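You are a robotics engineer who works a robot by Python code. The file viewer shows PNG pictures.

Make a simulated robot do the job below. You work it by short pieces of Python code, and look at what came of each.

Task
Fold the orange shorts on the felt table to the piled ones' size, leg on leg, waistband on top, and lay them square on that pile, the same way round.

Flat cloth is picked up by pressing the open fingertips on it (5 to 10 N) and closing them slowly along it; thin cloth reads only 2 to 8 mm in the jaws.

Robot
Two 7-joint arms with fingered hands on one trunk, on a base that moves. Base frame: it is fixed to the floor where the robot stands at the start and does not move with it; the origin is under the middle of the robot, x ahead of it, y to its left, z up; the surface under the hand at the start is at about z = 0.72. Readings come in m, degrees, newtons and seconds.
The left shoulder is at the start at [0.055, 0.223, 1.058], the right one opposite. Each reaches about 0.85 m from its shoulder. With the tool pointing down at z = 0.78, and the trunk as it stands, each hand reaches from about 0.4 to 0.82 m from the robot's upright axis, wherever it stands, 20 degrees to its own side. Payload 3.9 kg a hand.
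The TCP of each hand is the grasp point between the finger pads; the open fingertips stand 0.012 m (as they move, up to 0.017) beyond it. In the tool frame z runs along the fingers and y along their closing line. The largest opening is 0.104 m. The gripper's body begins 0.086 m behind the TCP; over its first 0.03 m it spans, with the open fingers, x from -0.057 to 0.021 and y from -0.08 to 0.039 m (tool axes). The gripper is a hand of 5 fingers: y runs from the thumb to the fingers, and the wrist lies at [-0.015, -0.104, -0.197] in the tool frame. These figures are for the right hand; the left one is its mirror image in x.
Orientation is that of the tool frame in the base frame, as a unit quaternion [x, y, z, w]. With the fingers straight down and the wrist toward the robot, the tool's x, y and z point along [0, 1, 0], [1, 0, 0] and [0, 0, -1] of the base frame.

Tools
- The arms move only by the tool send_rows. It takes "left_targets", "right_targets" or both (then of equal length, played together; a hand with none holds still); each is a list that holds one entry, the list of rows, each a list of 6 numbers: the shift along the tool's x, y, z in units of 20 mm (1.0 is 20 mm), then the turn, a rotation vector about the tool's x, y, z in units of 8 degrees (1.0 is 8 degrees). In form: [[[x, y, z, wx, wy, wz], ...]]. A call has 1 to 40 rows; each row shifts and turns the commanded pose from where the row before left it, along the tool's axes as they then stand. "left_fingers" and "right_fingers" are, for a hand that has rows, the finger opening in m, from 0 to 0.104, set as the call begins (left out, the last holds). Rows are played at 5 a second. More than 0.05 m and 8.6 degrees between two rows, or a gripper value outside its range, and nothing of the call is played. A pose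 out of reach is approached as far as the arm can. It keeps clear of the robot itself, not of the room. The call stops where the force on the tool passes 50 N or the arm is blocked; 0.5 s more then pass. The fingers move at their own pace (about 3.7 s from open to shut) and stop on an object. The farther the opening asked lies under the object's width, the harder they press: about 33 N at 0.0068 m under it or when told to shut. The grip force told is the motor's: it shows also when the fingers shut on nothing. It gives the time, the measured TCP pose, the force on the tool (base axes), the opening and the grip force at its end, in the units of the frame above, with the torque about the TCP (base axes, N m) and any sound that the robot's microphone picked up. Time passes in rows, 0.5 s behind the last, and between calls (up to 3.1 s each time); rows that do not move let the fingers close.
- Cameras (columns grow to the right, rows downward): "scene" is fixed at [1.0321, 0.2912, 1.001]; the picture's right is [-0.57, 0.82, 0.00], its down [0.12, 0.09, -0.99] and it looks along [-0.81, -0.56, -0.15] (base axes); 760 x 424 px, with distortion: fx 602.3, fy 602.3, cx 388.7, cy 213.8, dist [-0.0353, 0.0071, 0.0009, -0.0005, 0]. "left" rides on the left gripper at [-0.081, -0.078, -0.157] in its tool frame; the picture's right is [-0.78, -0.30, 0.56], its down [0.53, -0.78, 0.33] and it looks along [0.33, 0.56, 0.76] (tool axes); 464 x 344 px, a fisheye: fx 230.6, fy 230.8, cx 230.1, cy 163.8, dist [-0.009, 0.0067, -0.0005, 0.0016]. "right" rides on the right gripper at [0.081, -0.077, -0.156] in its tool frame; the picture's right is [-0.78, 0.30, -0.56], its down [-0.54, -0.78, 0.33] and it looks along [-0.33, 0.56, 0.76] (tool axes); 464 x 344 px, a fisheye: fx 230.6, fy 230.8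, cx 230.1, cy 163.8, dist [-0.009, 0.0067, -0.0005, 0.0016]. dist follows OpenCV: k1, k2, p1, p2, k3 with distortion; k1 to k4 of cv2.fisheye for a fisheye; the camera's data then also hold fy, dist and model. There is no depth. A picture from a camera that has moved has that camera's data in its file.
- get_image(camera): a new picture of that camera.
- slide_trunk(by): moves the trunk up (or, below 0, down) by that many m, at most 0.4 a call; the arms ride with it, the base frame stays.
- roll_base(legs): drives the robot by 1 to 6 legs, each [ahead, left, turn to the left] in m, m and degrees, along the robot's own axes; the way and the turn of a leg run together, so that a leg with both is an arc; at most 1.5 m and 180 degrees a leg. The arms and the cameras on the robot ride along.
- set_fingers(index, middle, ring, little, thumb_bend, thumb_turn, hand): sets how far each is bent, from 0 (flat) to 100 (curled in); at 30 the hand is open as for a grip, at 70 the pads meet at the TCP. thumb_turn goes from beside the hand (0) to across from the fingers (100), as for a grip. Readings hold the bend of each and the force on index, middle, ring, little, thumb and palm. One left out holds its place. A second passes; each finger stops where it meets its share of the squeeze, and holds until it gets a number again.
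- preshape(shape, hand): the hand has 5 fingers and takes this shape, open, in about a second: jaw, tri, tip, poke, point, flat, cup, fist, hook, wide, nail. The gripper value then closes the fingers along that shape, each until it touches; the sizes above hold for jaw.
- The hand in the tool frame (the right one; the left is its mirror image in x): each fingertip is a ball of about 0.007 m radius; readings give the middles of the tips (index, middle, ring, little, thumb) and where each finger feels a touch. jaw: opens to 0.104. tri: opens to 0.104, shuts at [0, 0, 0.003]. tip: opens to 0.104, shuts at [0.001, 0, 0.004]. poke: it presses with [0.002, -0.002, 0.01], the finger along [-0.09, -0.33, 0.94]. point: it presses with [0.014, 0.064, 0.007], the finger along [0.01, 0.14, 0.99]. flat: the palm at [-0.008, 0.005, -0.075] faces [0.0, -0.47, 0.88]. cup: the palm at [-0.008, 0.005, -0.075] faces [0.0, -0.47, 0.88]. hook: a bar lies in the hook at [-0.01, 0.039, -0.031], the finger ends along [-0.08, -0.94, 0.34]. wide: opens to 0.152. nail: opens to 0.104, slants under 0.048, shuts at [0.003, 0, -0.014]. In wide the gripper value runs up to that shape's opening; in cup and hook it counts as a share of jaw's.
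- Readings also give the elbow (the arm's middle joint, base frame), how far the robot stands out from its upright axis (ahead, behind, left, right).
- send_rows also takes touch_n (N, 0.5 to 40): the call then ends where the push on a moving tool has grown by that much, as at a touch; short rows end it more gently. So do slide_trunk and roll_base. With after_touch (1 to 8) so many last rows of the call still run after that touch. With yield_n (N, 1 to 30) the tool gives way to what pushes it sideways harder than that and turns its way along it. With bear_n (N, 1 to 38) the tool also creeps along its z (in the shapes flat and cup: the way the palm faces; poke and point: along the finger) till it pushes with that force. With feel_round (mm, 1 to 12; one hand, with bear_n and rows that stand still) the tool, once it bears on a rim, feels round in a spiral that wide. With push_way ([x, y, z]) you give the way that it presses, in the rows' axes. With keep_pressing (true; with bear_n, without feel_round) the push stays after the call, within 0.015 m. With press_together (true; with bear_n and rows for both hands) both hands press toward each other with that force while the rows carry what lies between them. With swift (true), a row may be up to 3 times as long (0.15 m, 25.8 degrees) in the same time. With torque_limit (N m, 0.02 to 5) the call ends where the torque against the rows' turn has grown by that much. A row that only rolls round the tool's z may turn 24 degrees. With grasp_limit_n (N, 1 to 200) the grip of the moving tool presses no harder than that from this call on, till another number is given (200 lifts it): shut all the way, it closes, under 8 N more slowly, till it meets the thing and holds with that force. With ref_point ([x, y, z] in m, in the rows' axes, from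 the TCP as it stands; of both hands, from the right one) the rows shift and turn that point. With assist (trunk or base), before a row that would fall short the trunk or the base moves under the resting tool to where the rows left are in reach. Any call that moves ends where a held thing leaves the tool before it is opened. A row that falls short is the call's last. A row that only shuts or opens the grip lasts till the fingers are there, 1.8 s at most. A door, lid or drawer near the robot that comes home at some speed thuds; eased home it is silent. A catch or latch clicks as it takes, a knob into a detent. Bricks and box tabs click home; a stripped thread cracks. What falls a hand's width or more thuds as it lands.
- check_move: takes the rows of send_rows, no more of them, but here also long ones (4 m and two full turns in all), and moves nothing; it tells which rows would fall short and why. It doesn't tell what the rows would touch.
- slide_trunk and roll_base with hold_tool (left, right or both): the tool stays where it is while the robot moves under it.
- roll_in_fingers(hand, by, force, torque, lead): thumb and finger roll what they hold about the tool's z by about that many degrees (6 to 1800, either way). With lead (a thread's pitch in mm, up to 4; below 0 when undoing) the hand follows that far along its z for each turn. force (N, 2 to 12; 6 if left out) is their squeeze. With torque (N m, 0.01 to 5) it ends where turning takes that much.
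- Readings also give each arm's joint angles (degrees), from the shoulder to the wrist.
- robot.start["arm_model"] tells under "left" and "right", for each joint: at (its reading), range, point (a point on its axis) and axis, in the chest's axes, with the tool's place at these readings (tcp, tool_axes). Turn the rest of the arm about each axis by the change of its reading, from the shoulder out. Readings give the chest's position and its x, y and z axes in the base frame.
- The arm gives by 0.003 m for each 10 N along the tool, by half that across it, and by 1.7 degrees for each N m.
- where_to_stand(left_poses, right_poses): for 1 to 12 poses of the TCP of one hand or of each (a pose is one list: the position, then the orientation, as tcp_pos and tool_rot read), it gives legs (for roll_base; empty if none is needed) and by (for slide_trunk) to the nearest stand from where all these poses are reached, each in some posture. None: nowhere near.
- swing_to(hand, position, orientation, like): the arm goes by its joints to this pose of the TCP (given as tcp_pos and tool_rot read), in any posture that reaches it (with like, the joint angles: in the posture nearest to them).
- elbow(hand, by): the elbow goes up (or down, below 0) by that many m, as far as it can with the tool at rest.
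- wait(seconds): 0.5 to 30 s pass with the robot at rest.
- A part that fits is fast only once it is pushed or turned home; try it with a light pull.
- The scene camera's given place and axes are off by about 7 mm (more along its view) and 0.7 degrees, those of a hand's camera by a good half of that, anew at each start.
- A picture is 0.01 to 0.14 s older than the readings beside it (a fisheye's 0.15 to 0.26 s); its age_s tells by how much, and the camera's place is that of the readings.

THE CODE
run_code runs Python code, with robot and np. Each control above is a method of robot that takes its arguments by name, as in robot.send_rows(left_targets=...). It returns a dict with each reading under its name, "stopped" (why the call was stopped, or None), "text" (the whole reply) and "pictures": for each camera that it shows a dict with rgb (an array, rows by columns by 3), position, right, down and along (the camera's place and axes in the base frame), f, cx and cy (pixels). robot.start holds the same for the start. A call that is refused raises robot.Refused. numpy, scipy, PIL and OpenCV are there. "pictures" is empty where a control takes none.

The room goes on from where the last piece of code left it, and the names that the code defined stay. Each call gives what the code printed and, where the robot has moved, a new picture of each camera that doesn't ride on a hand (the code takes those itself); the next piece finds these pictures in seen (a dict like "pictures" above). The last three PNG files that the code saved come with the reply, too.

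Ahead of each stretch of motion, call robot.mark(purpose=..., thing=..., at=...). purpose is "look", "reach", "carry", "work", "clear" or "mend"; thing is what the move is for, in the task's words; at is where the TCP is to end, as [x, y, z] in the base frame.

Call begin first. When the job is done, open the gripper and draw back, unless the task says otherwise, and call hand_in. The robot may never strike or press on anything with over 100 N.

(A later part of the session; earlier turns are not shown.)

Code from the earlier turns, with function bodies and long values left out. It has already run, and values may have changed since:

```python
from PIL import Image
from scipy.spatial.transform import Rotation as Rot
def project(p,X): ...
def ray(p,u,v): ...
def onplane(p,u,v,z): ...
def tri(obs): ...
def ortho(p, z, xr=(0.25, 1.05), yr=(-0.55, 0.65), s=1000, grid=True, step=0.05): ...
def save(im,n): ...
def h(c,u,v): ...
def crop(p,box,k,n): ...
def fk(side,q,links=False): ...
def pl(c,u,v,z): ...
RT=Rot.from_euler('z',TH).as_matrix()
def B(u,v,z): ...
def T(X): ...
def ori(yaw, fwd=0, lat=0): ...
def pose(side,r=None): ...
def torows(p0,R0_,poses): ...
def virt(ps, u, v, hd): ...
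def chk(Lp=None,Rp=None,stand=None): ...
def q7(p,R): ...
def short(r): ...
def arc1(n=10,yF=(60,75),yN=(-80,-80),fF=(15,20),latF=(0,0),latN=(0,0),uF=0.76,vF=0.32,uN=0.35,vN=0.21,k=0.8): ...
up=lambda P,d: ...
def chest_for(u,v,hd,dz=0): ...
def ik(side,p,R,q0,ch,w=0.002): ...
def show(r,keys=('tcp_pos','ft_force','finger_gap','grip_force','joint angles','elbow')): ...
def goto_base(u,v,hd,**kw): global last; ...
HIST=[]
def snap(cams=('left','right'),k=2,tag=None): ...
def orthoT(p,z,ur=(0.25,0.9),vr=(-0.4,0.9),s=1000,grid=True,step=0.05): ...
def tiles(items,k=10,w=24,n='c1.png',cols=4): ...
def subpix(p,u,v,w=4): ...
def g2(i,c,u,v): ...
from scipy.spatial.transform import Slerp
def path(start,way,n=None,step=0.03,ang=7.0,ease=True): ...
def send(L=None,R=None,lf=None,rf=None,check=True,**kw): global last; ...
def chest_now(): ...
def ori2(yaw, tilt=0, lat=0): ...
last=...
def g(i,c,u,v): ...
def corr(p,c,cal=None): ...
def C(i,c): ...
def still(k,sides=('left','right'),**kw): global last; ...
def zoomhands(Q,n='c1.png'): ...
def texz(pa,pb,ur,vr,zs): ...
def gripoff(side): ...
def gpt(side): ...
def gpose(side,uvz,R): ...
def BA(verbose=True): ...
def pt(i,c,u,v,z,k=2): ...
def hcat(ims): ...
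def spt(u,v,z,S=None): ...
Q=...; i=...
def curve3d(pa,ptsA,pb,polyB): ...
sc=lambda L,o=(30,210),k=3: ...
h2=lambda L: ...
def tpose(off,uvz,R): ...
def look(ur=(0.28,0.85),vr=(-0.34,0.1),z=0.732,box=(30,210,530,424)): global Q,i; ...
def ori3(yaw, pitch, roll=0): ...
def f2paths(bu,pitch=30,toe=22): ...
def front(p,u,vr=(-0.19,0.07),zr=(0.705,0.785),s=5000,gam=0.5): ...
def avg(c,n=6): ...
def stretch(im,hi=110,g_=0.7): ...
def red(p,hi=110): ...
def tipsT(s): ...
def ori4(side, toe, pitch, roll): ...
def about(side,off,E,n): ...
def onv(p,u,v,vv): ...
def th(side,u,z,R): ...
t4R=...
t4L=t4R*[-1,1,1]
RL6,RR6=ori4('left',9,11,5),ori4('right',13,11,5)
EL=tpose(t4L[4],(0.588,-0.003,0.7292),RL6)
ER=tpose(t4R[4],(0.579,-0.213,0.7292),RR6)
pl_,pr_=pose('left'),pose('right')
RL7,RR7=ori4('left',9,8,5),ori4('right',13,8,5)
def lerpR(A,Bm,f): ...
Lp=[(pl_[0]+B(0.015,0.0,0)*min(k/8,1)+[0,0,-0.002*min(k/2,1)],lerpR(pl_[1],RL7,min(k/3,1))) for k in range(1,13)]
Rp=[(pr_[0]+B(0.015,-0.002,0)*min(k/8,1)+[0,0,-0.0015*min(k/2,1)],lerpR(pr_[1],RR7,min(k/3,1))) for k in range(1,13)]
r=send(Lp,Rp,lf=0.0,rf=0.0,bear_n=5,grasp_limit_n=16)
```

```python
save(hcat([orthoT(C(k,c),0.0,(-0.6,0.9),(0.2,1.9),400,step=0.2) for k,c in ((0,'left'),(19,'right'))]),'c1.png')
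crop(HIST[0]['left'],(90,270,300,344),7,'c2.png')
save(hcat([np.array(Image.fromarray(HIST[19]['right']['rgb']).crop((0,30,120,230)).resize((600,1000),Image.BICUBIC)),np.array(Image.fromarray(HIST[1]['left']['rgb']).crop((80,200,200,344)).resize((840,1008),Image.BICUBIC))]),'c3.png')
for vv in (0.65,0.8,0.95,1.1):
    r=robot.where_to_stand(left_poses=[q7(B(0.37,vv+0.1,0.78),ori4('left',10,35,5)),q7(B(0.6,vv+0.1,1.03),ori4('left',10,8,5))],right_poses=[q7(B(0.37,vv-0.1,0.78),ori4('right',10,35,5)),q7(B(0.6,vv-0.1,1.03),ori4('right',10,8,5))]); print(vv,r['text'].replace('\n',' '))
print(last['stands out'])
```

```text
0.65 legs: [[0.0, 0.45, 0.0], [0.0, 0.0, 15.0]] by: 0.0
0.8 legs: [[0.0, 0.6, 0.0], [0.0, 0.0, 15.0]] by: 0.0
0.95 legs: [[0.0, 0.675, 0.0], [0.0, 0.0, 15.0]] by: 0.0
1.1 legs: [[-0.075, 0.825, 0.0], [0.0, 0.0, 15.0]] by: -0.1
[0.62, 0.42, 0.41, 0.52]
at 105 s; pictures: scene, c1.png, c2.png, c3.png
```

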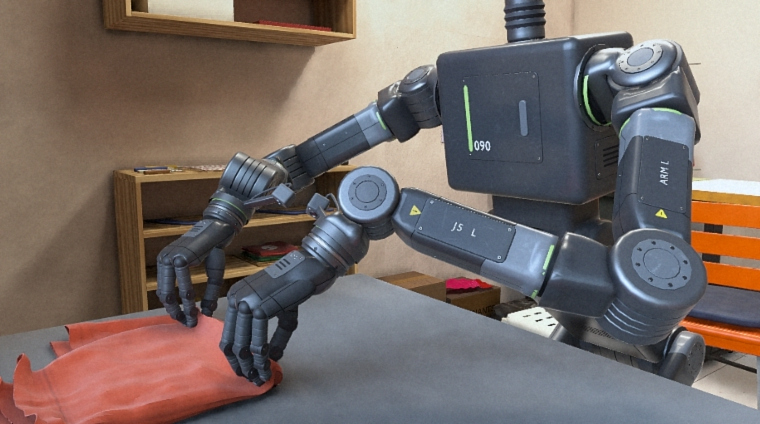

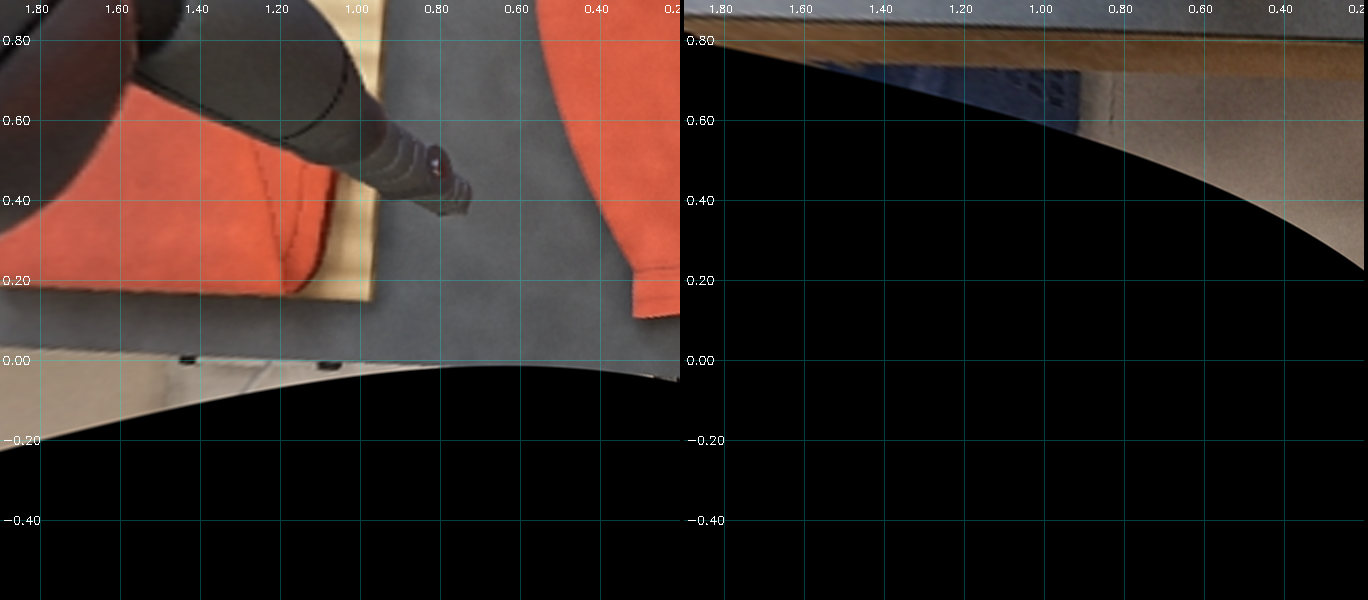

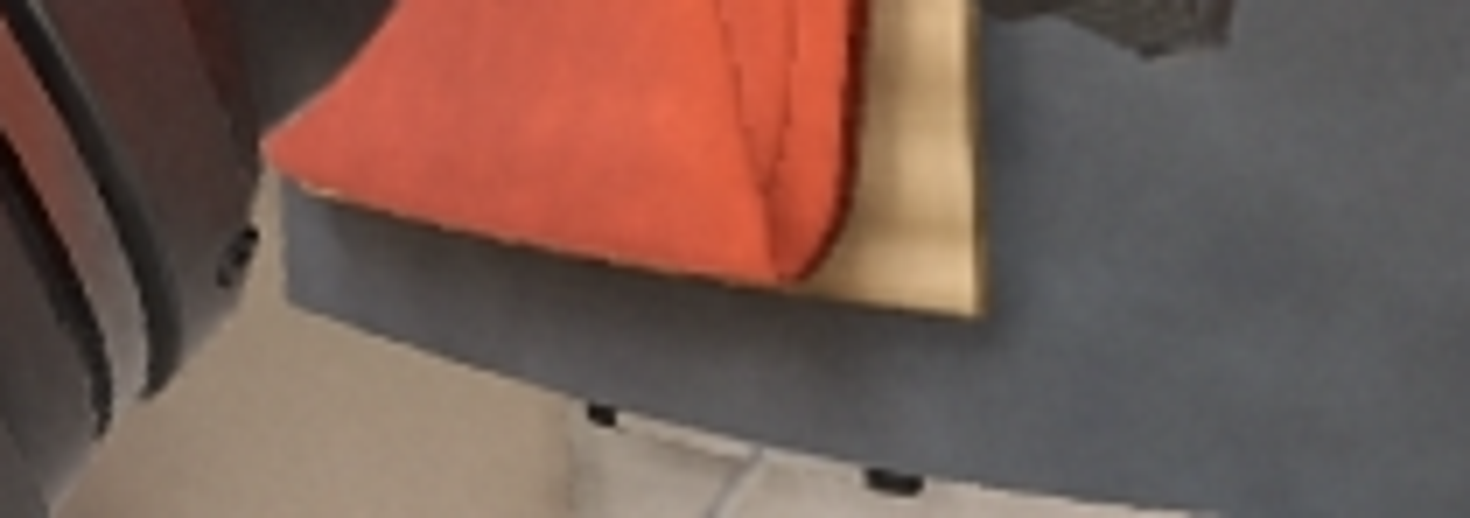

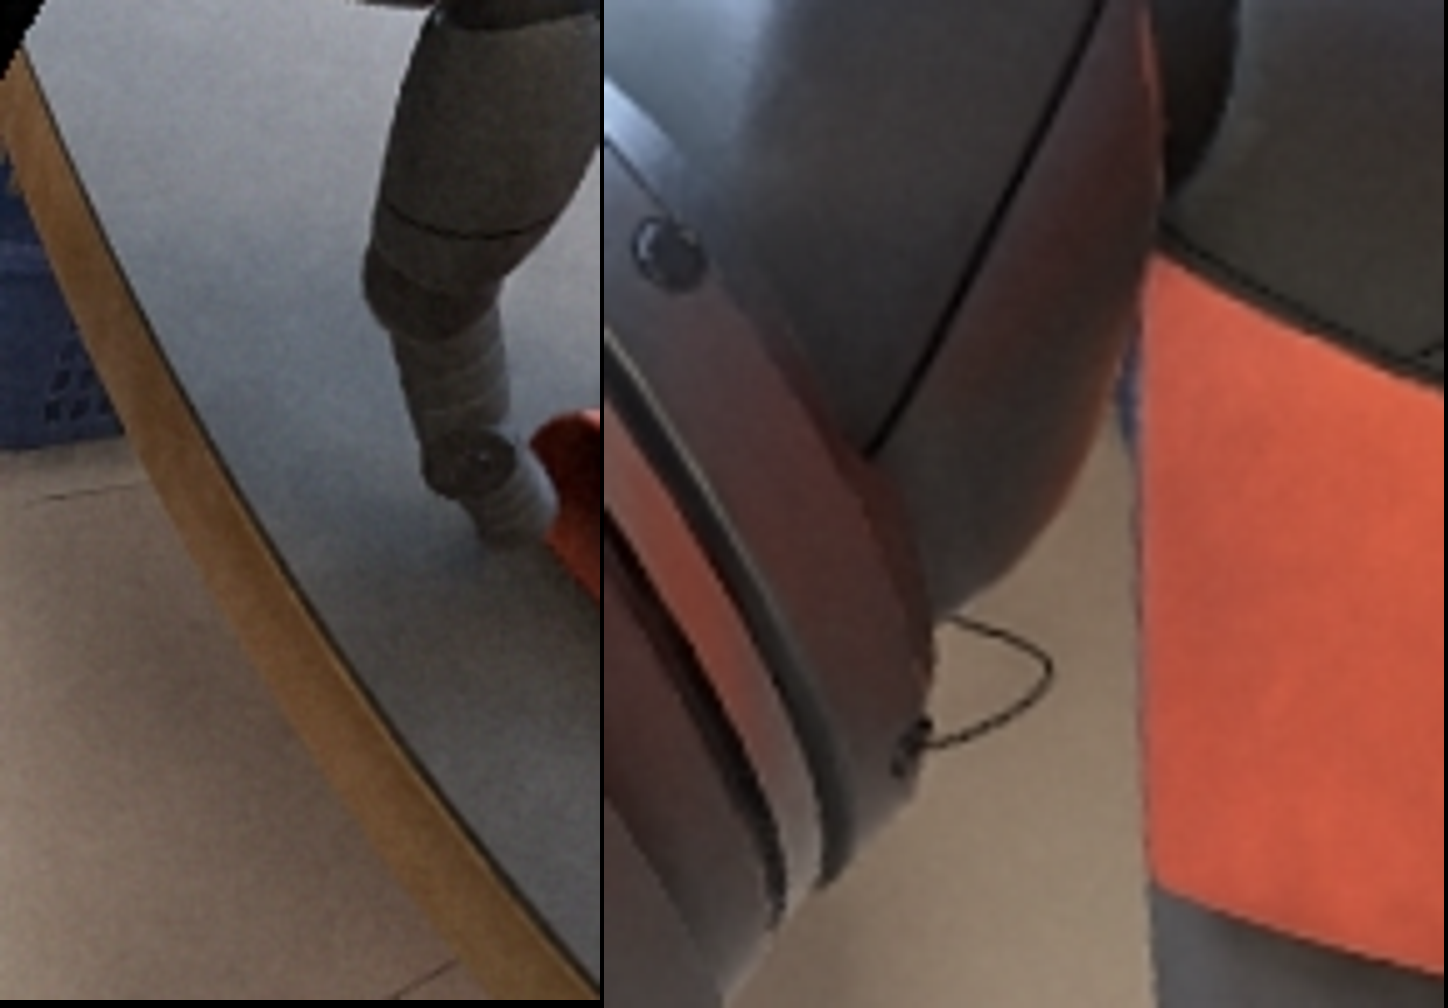

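```python
GO={s:gripoff(s) for s in ('left','right')}; gL,gR=gpt('left'),gpt('right'); print(gL,gR)
RL8,RR8=ori4('left',10,8,5),ori4('right',12,8,5)
D=[np.array(d) for d in [(0.022,0.0,0.065),(0.07,0.005,0.185),(0.092,0.03,0.262),(0.095,0.11,0.30)]]
Lp=path(pose('left'),[gpose('left',gL+d+[0,-0.001,0],RL8) for d in D],n=20); Rp=path(pose('right'),[gpose('right',gR+d+[0.002,0.001,0],RR8) for d in D],n=20)
robot.mark(purpose='carry',thing='folded orange shorts, to the pile',at=[float(x) for x in B(0.375,0.547,0.785)])
r=send(Lp,Rp)
if r: look(ur=(0.25,0.9),vr=(0.3,0.9),z=0.755,box=(0,40,400,424)); print(r['stands out'])
```

```text
[ 0.62562002 -0.00652591  0.73526326] [ 0.6119689  -0.20724938  0.73516262]
t 109.6 stopped None base [0.0384, -0.074, -15.7] chest [0.0581, -0.079, 1.0641]
left uvz [0.7268 0.1028 1.0354] {'tcp_pos': [0.727, -0.1015, 1.0354], 'ft_force': [-0.6, -1.5, -1.5], 'finger_gap': 0.0002, 'grip_force': 16.3, 'joint angles': [87.4, 22.8, -35.4, 78.5, 46.0, -91.9, 23.2], 'elbow': [0.477, 0.154, 1.013]}
right uvz [ 0.7187 -0.0965  1.0359] {'tcp_pos': [0.6643, -0.2909, 1.0359], 'ft_force': [0.8, 1.9, -1.0], 'finger_gap': 0.0, 'grip_force': 15.9, 'joint angles': [98.2, 16.8, -57.4, 75.9, 53.6, -83.8, 39.4], 'elbow': [0.317, -0.466, 1.065]}
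snap 31
[0.71, 0.42, 0.42, 0.38]
at 111 s; pictures: scene, c2.png, c3.png, c1.png
```

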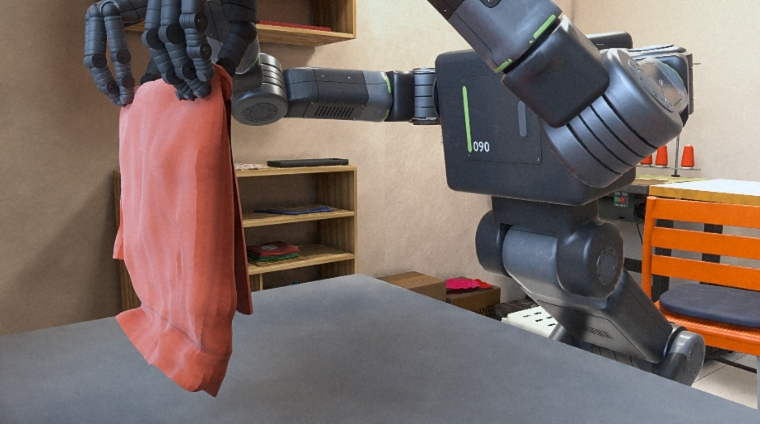

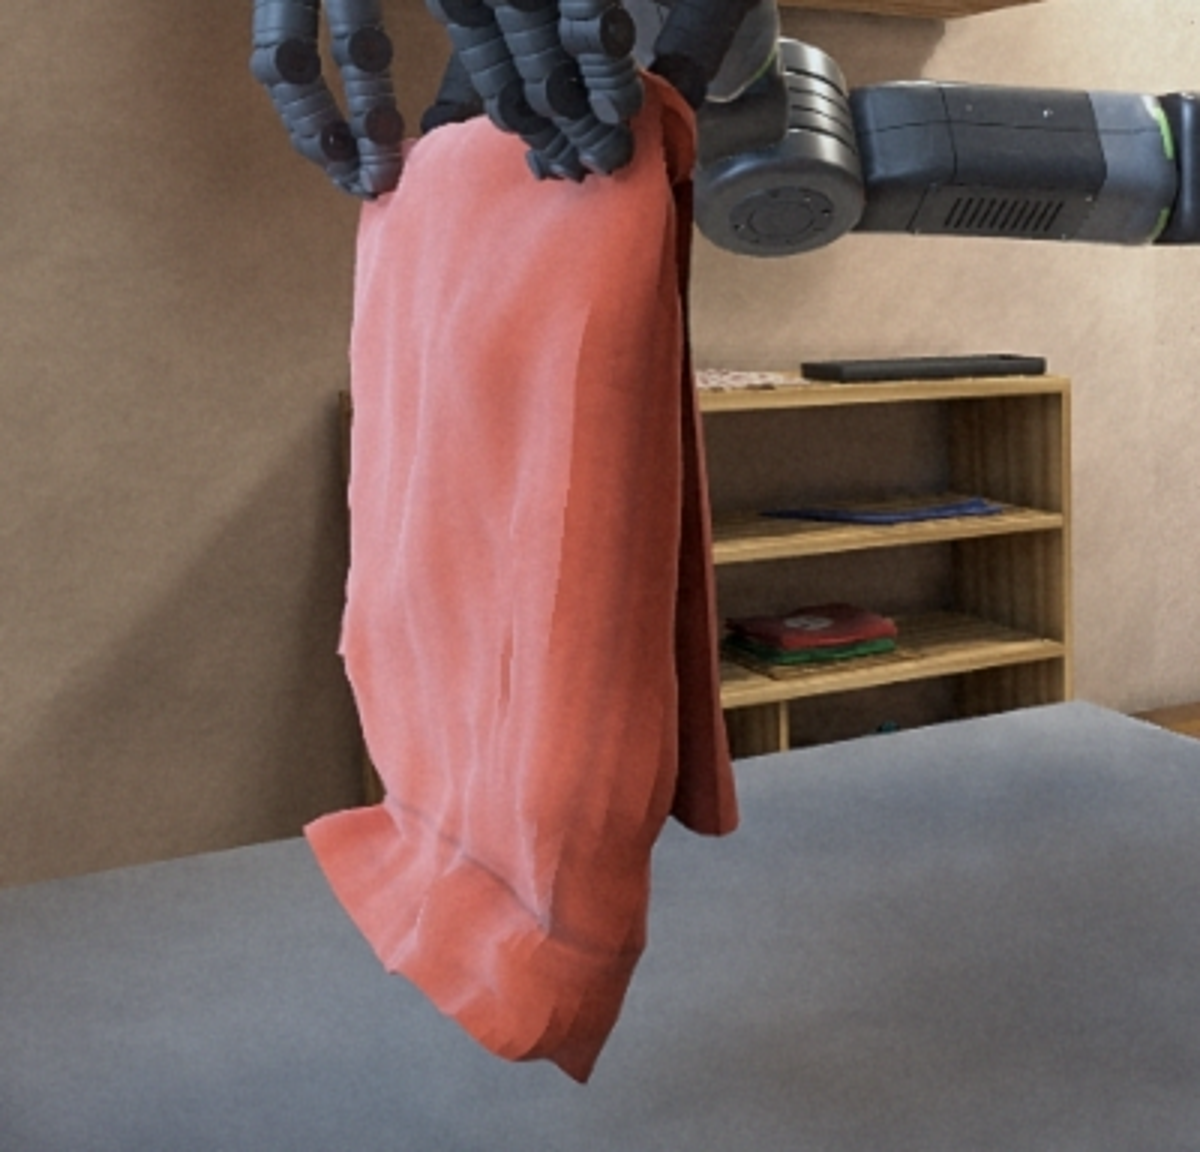

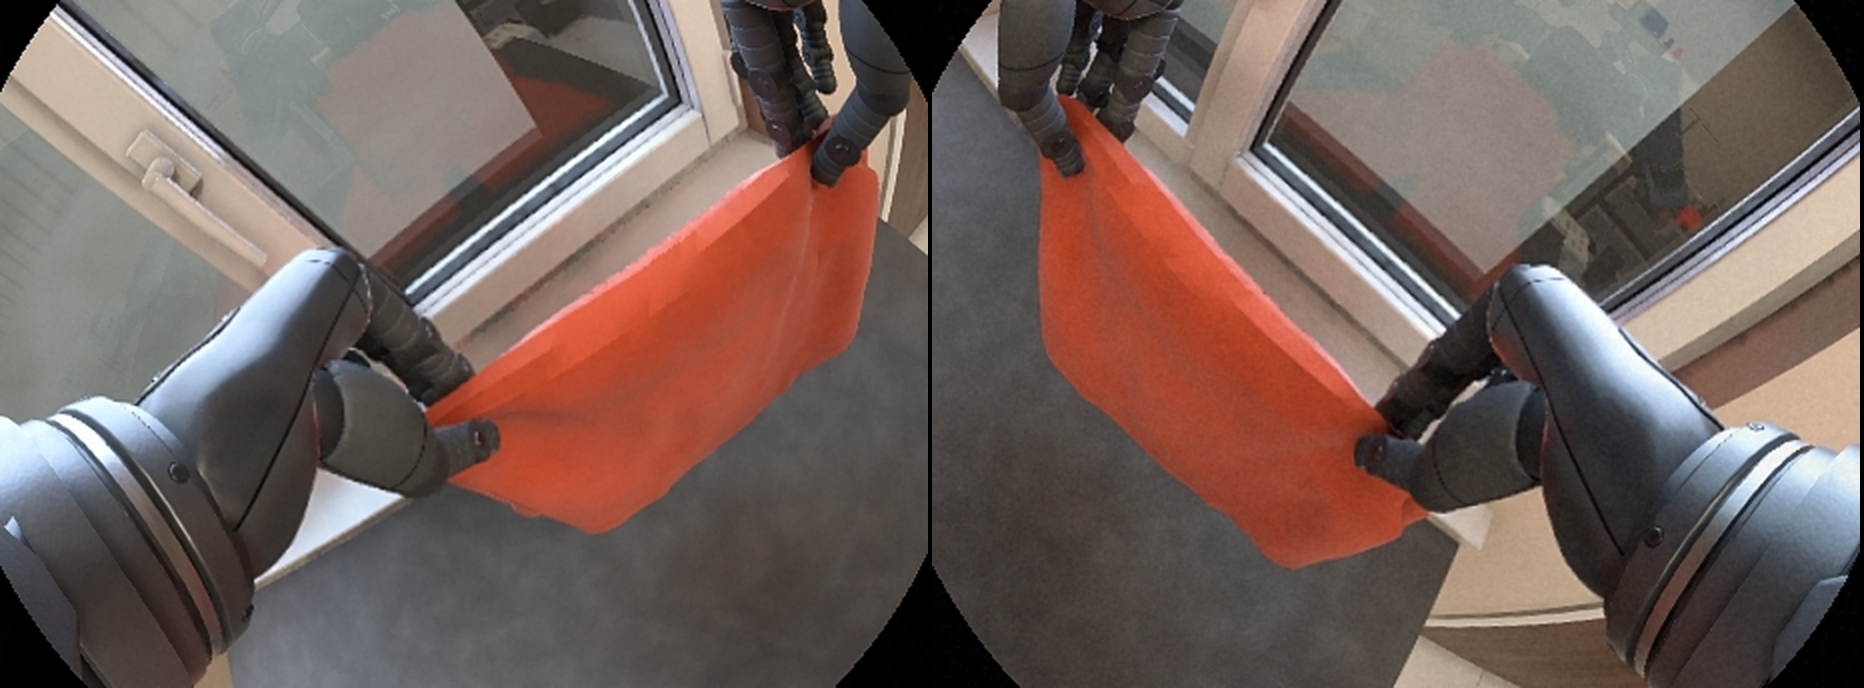

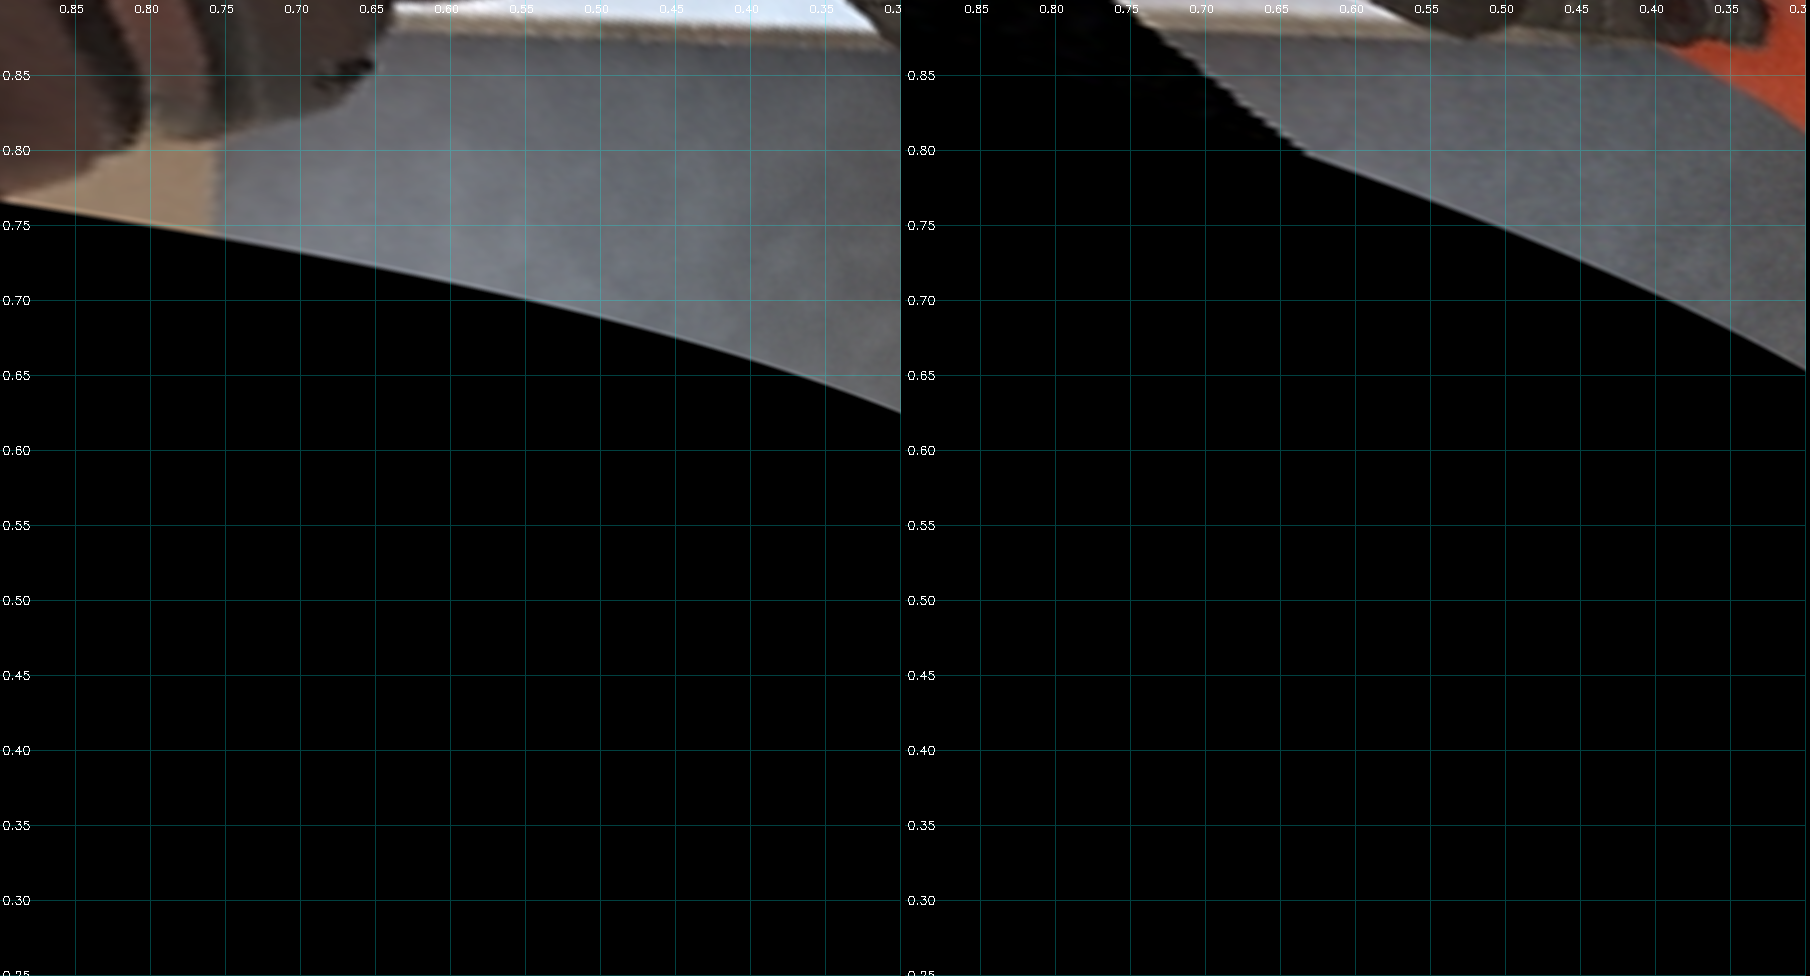

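```python
Sx=C(i,'scene'); gL,gR=gpt('left'),gpt('right'); print(gL,gR)
for vv in (0.12,0.135): print('waist left tip',onv(Sx,194.7,400.5,vv),'top layer',onv(Sx,175,393,vv),'hem left',onv(Sx,243,317.5,vv-0.015),'nose top',onv(Sx,216,64,vv))
print('waist right',onv(Sx,101,316,-0.047),'hem right',onv(Sx,113,257,-0.17))
def place_paths(u0=0.60,uf=0.383,zf=0.785,vL=0.748,vR=0.547,pf=38):
    W=[(u0,1.03,8),(u0-0.03,0.995,10),(u0-0.085,0.94,14),(u0-0.125,0.89,20),(uf+0.04,0.825,30),(uf,zf,pf)]
    return [gpose('left',(u+0.004,vL,z),ori4('left',10,p,5)) for u,z,p in W],[gpose('right',(u-0.004,vR,z),ori4('right',12,p,5)) for u,z,p in W]
for st in [(-0.05,0.585,0),(-0.07,0.585,0),(-0.05,0.62,0)]:
    print(st,short(chk(*place_paths(),stand=st)))
```

```text
[0.72226305 0.10481999 1.03144623] [ 0.71054664 -0.09511594  1.03094511]
waist left tip [0.7449 0.12   0.7818] top layer [0.7606 0.12   0.7928] hem left [0.6928 0.105  0.8378] nose top [0.7159 0.12   1.0512]
waist left tip [0.7505 0.135  0.7891] top layer [0.7656 0.135  0.7998] hem left [0.6999 0.12   0.8431] nose top [0.7224 0.135  1.0497]
waist right [ 0.7732 -0.047   0.8161] hem right [ 0.7274 -0.17    0.8481]
(-0.05, 0.585, 0) every row is in reach
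(-0.07, 0.585, 0) every row is in reach
(-0.05, 0.62, 0) every row is in reach
at 113 s; pictures: scene
```

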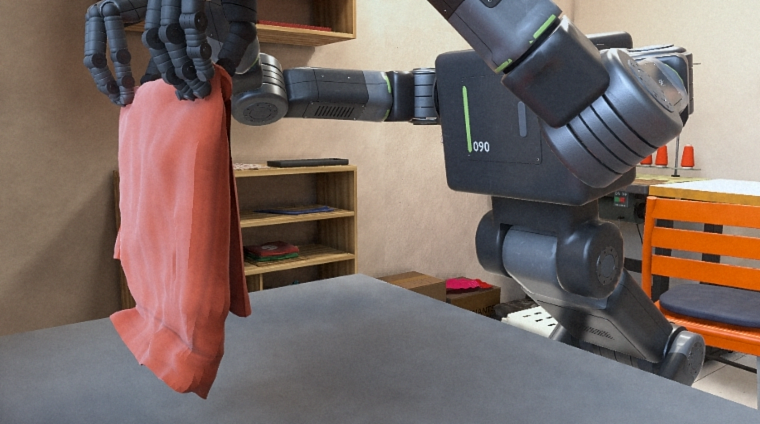

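```python
robot.mark(purpose='carry',thing='folded orange shorts, to the pile',at=[float(x) for x in B(0.383,0.547,0.785)])
r=goto_base(-0.052,0.585,0.0); show(r); print(gpt('left'),gpt('right'),r['stands out'])
look(ur=(0.25,0.75),vr=(0.35,0.9),z=0.755,box=(300,40,760,424))
```

```text
leg [-0.106  0.646  0.   ]
t 117.1 stopped None base [0.1081, 0.5773, -15.4] chest [0.1316, 0.5739, 1.0641]
left uvz [0.6165 0.7538 1.0355] {'tcp_pos': [0.8004, 0.5547, 1.0355], 'ft_force': [-0.9, -1.9, -1.6], 'finger_gap': 0.0002, 'grip_force': 15.7, 'joint angles': [87.4, 22.7, -35.5, 78.5, 45.9, -91.9, 23.3], 'elbow': [0.549, 0.811, 1.013]}
right uvz [0.6092 0.5543 1.0357] {'tcp_pos': [0.7384, 0.3649, 1.0357], 'ft_force': [1.0, 2.0, -0.8], 'finger_gap': 0.0, 'grip_force': 16.2, 'joint angles': [98.1, 17.0, -57.3, 76.1, 53.6, -83.8, 39.4], 'elbow': [0.392, 0.188, 1.064]}
[0.6119396  0.7558103  1.03154333] [0.60100517 0.55568102 1.0307518 ] [0.71, 0.42, 0.42, 0.38]
snap 32
at 118 s; pictures: scene, c2.png, c3.png, c1.png
```

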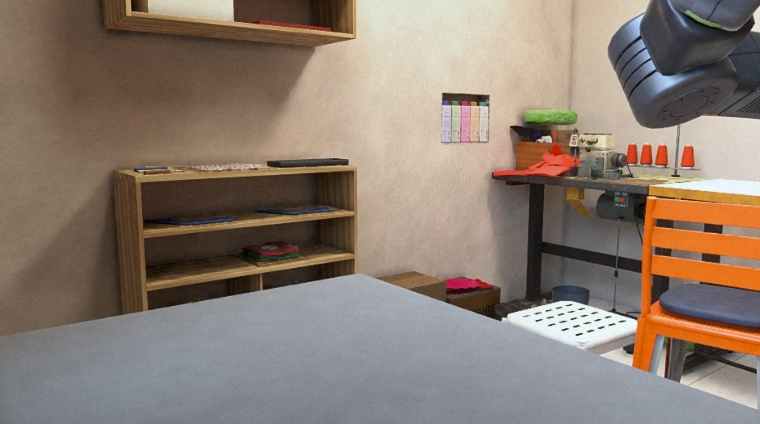

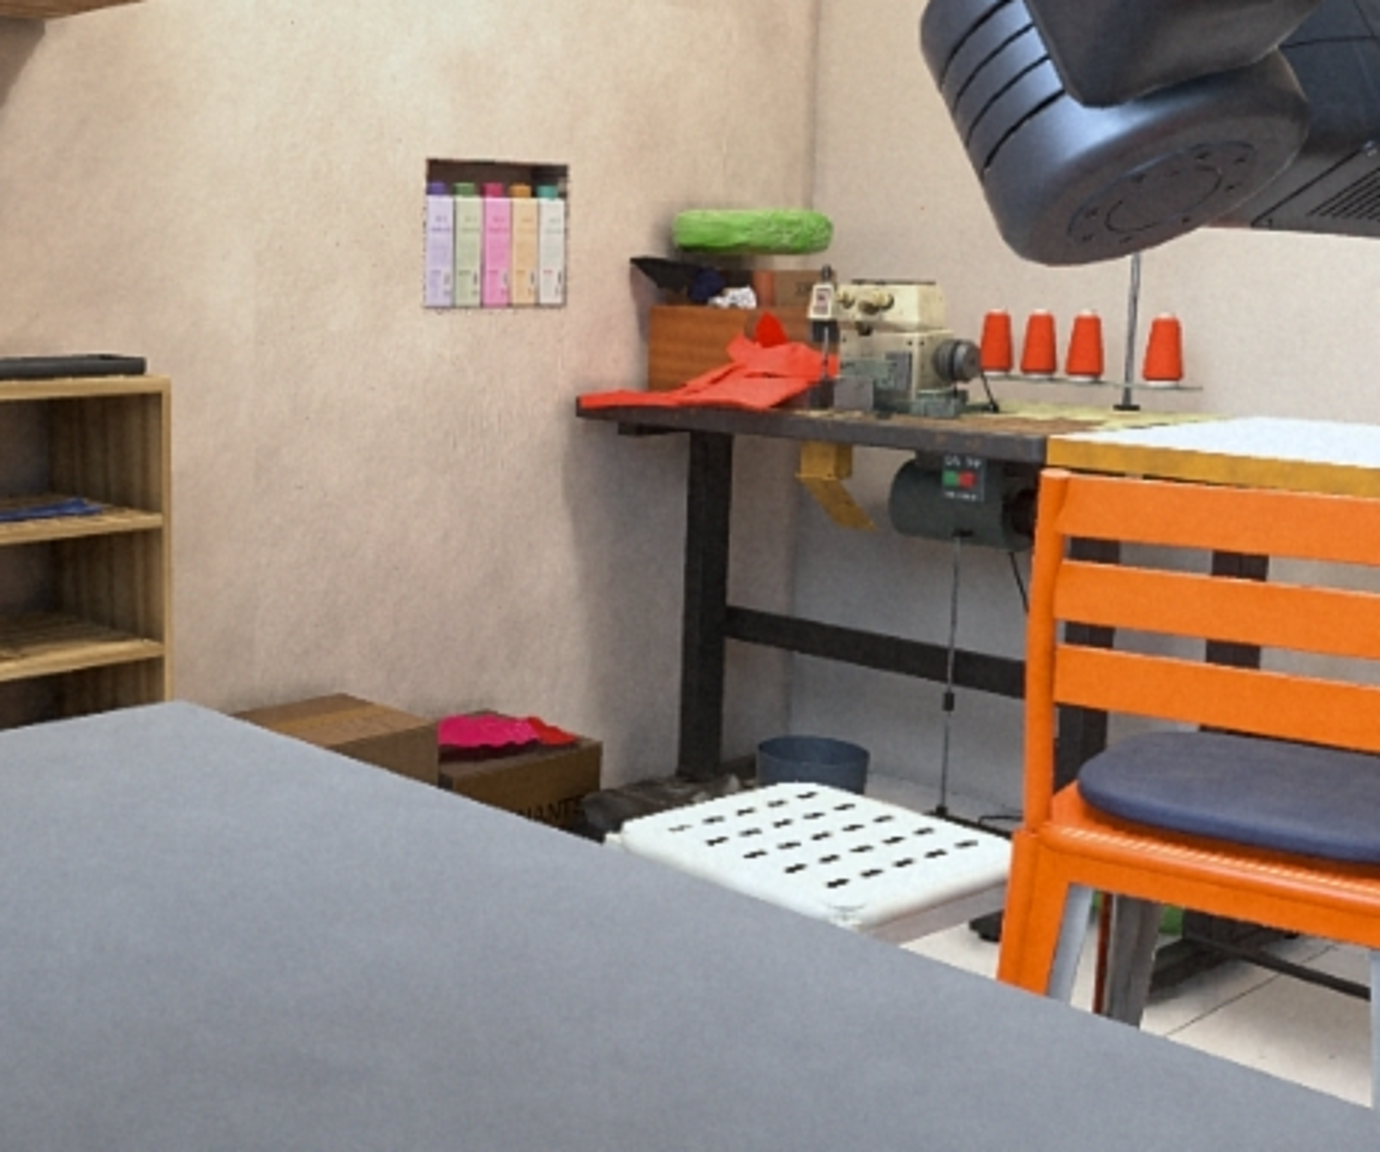

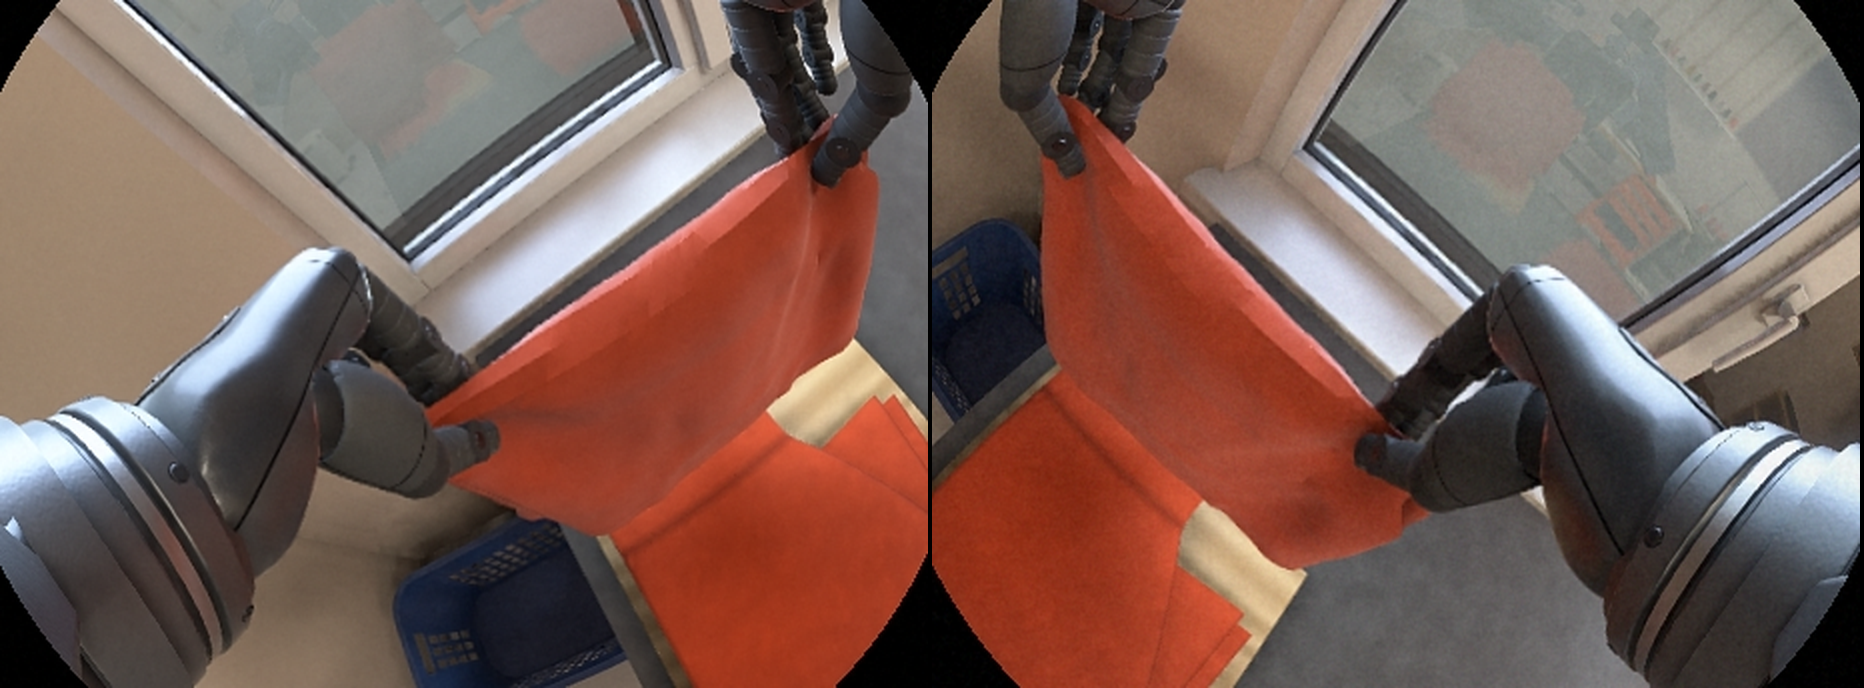

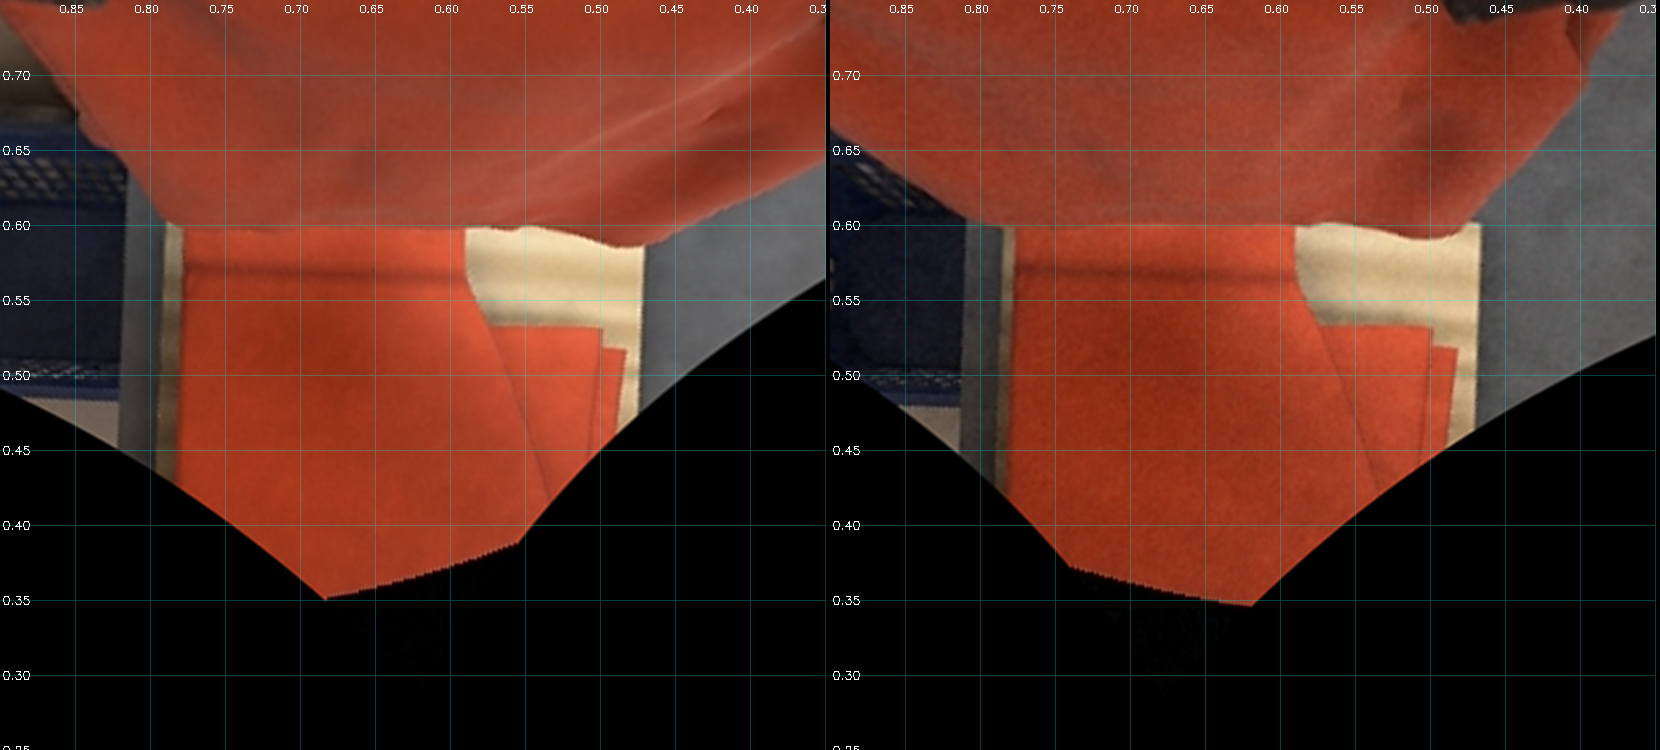

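```python
print(GO)
print(gpt('left'),gpt('right'))
print(last['text'])
```

```text
{'left': array([ 0.001475, -0.0053  ,  0.003175]), 'right': array([ 0.002775, -0.008325,  0.0041  ])}
[0.6119396  0.7558103  1.03154333] [0.60100517 0.55568102 1.0307518 ]
t: 117.1
left_tcp_pos: [0.8004, 0.5547, 1.0355]
left_tool_rot: [0.844, 0.53, 0.0, 0.078]
left_ft_force: [-0.9, -1.9, -1.6]
left_wrist_torque: [-0.03, -0.05, -0.01]
left_finger_gap: 0.0002
left_grip_force: 15.7
left_shape: jaw
left_bend: [67.0, 71.0, 72.0, 72.0, 65.0, 100.0]
left_finger forces: [0.0, 0.1, 0.0, 0.1, 0.0, 0.0]
left_fingertips: [[-0.004, 0.0058, 0.0052], [0.0106, 0.0038, 0.003], [0.0271, -0.0005, -0.0001], [0.0428, 0.002, -0.0126], [-0.0016, -0.0141, 0.0032]]
left_joint angles: [87.4, 22.7, -35.5, 78.5, 45.9, -91.9, 23.3]
left_elbow: [0.549, 0.811, 1.013]
right_tcp_pos: [0.7384, 0.3649, 1.0357]
right_tool_rot: [0.725, 0.684, 0.077, 0.021]
right_ft_force: [1.0, 2.0, -0.8]
right_wrist_torque: [0.02, 0.04, 0.02]
right_finger_gap: 0.0
right_grip_force: 16.2
right_shape: jaw
right_bend: [69.0, 71.0, 72.0, 72.0, 66.0, 100.0]
right_finger forces: [0.0, 0.0, 0.0, 0.0, 0.0, 0.0]
right_fingertips: [[0.0021, 0.0037, 0.0042], [-0.0113, 0.002, 0.0039], [-0.0274, -0.0003, 0.0003], [-0.043, 0.0024, -0.0116], [0.0028, -0.0163, 0.0039]]
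right_joint angles: [98.1, 17.0, -57.3, 76.1, 53.6, -83.8, 39.4]
right_elbow: [0.392, 0.188, 1.064]
trunk travel left (down, up): [-0.182, 0.209]
robot x, y, heading: [0.1081, 0.5773, -15.4]
stands out: [0.71, 0.42, 0.42, 0.38]
chest position: [0.1316, 0.5739, 1.0641]
chest axes: [[0.9513, -0.2635, -0.1599], [0.267, 0.9637, 0.0007], [0.1539, -0.0434, 0.9871]]
at 118 s; pictures: none, as the robot has not moved
```

```python
look(ur=(0.28,0.70),vr=(0.42,0.86),z=0.757)
```

```text
snap 33
at 120 s; pictures: c2.png, c3.png, c1.png
```

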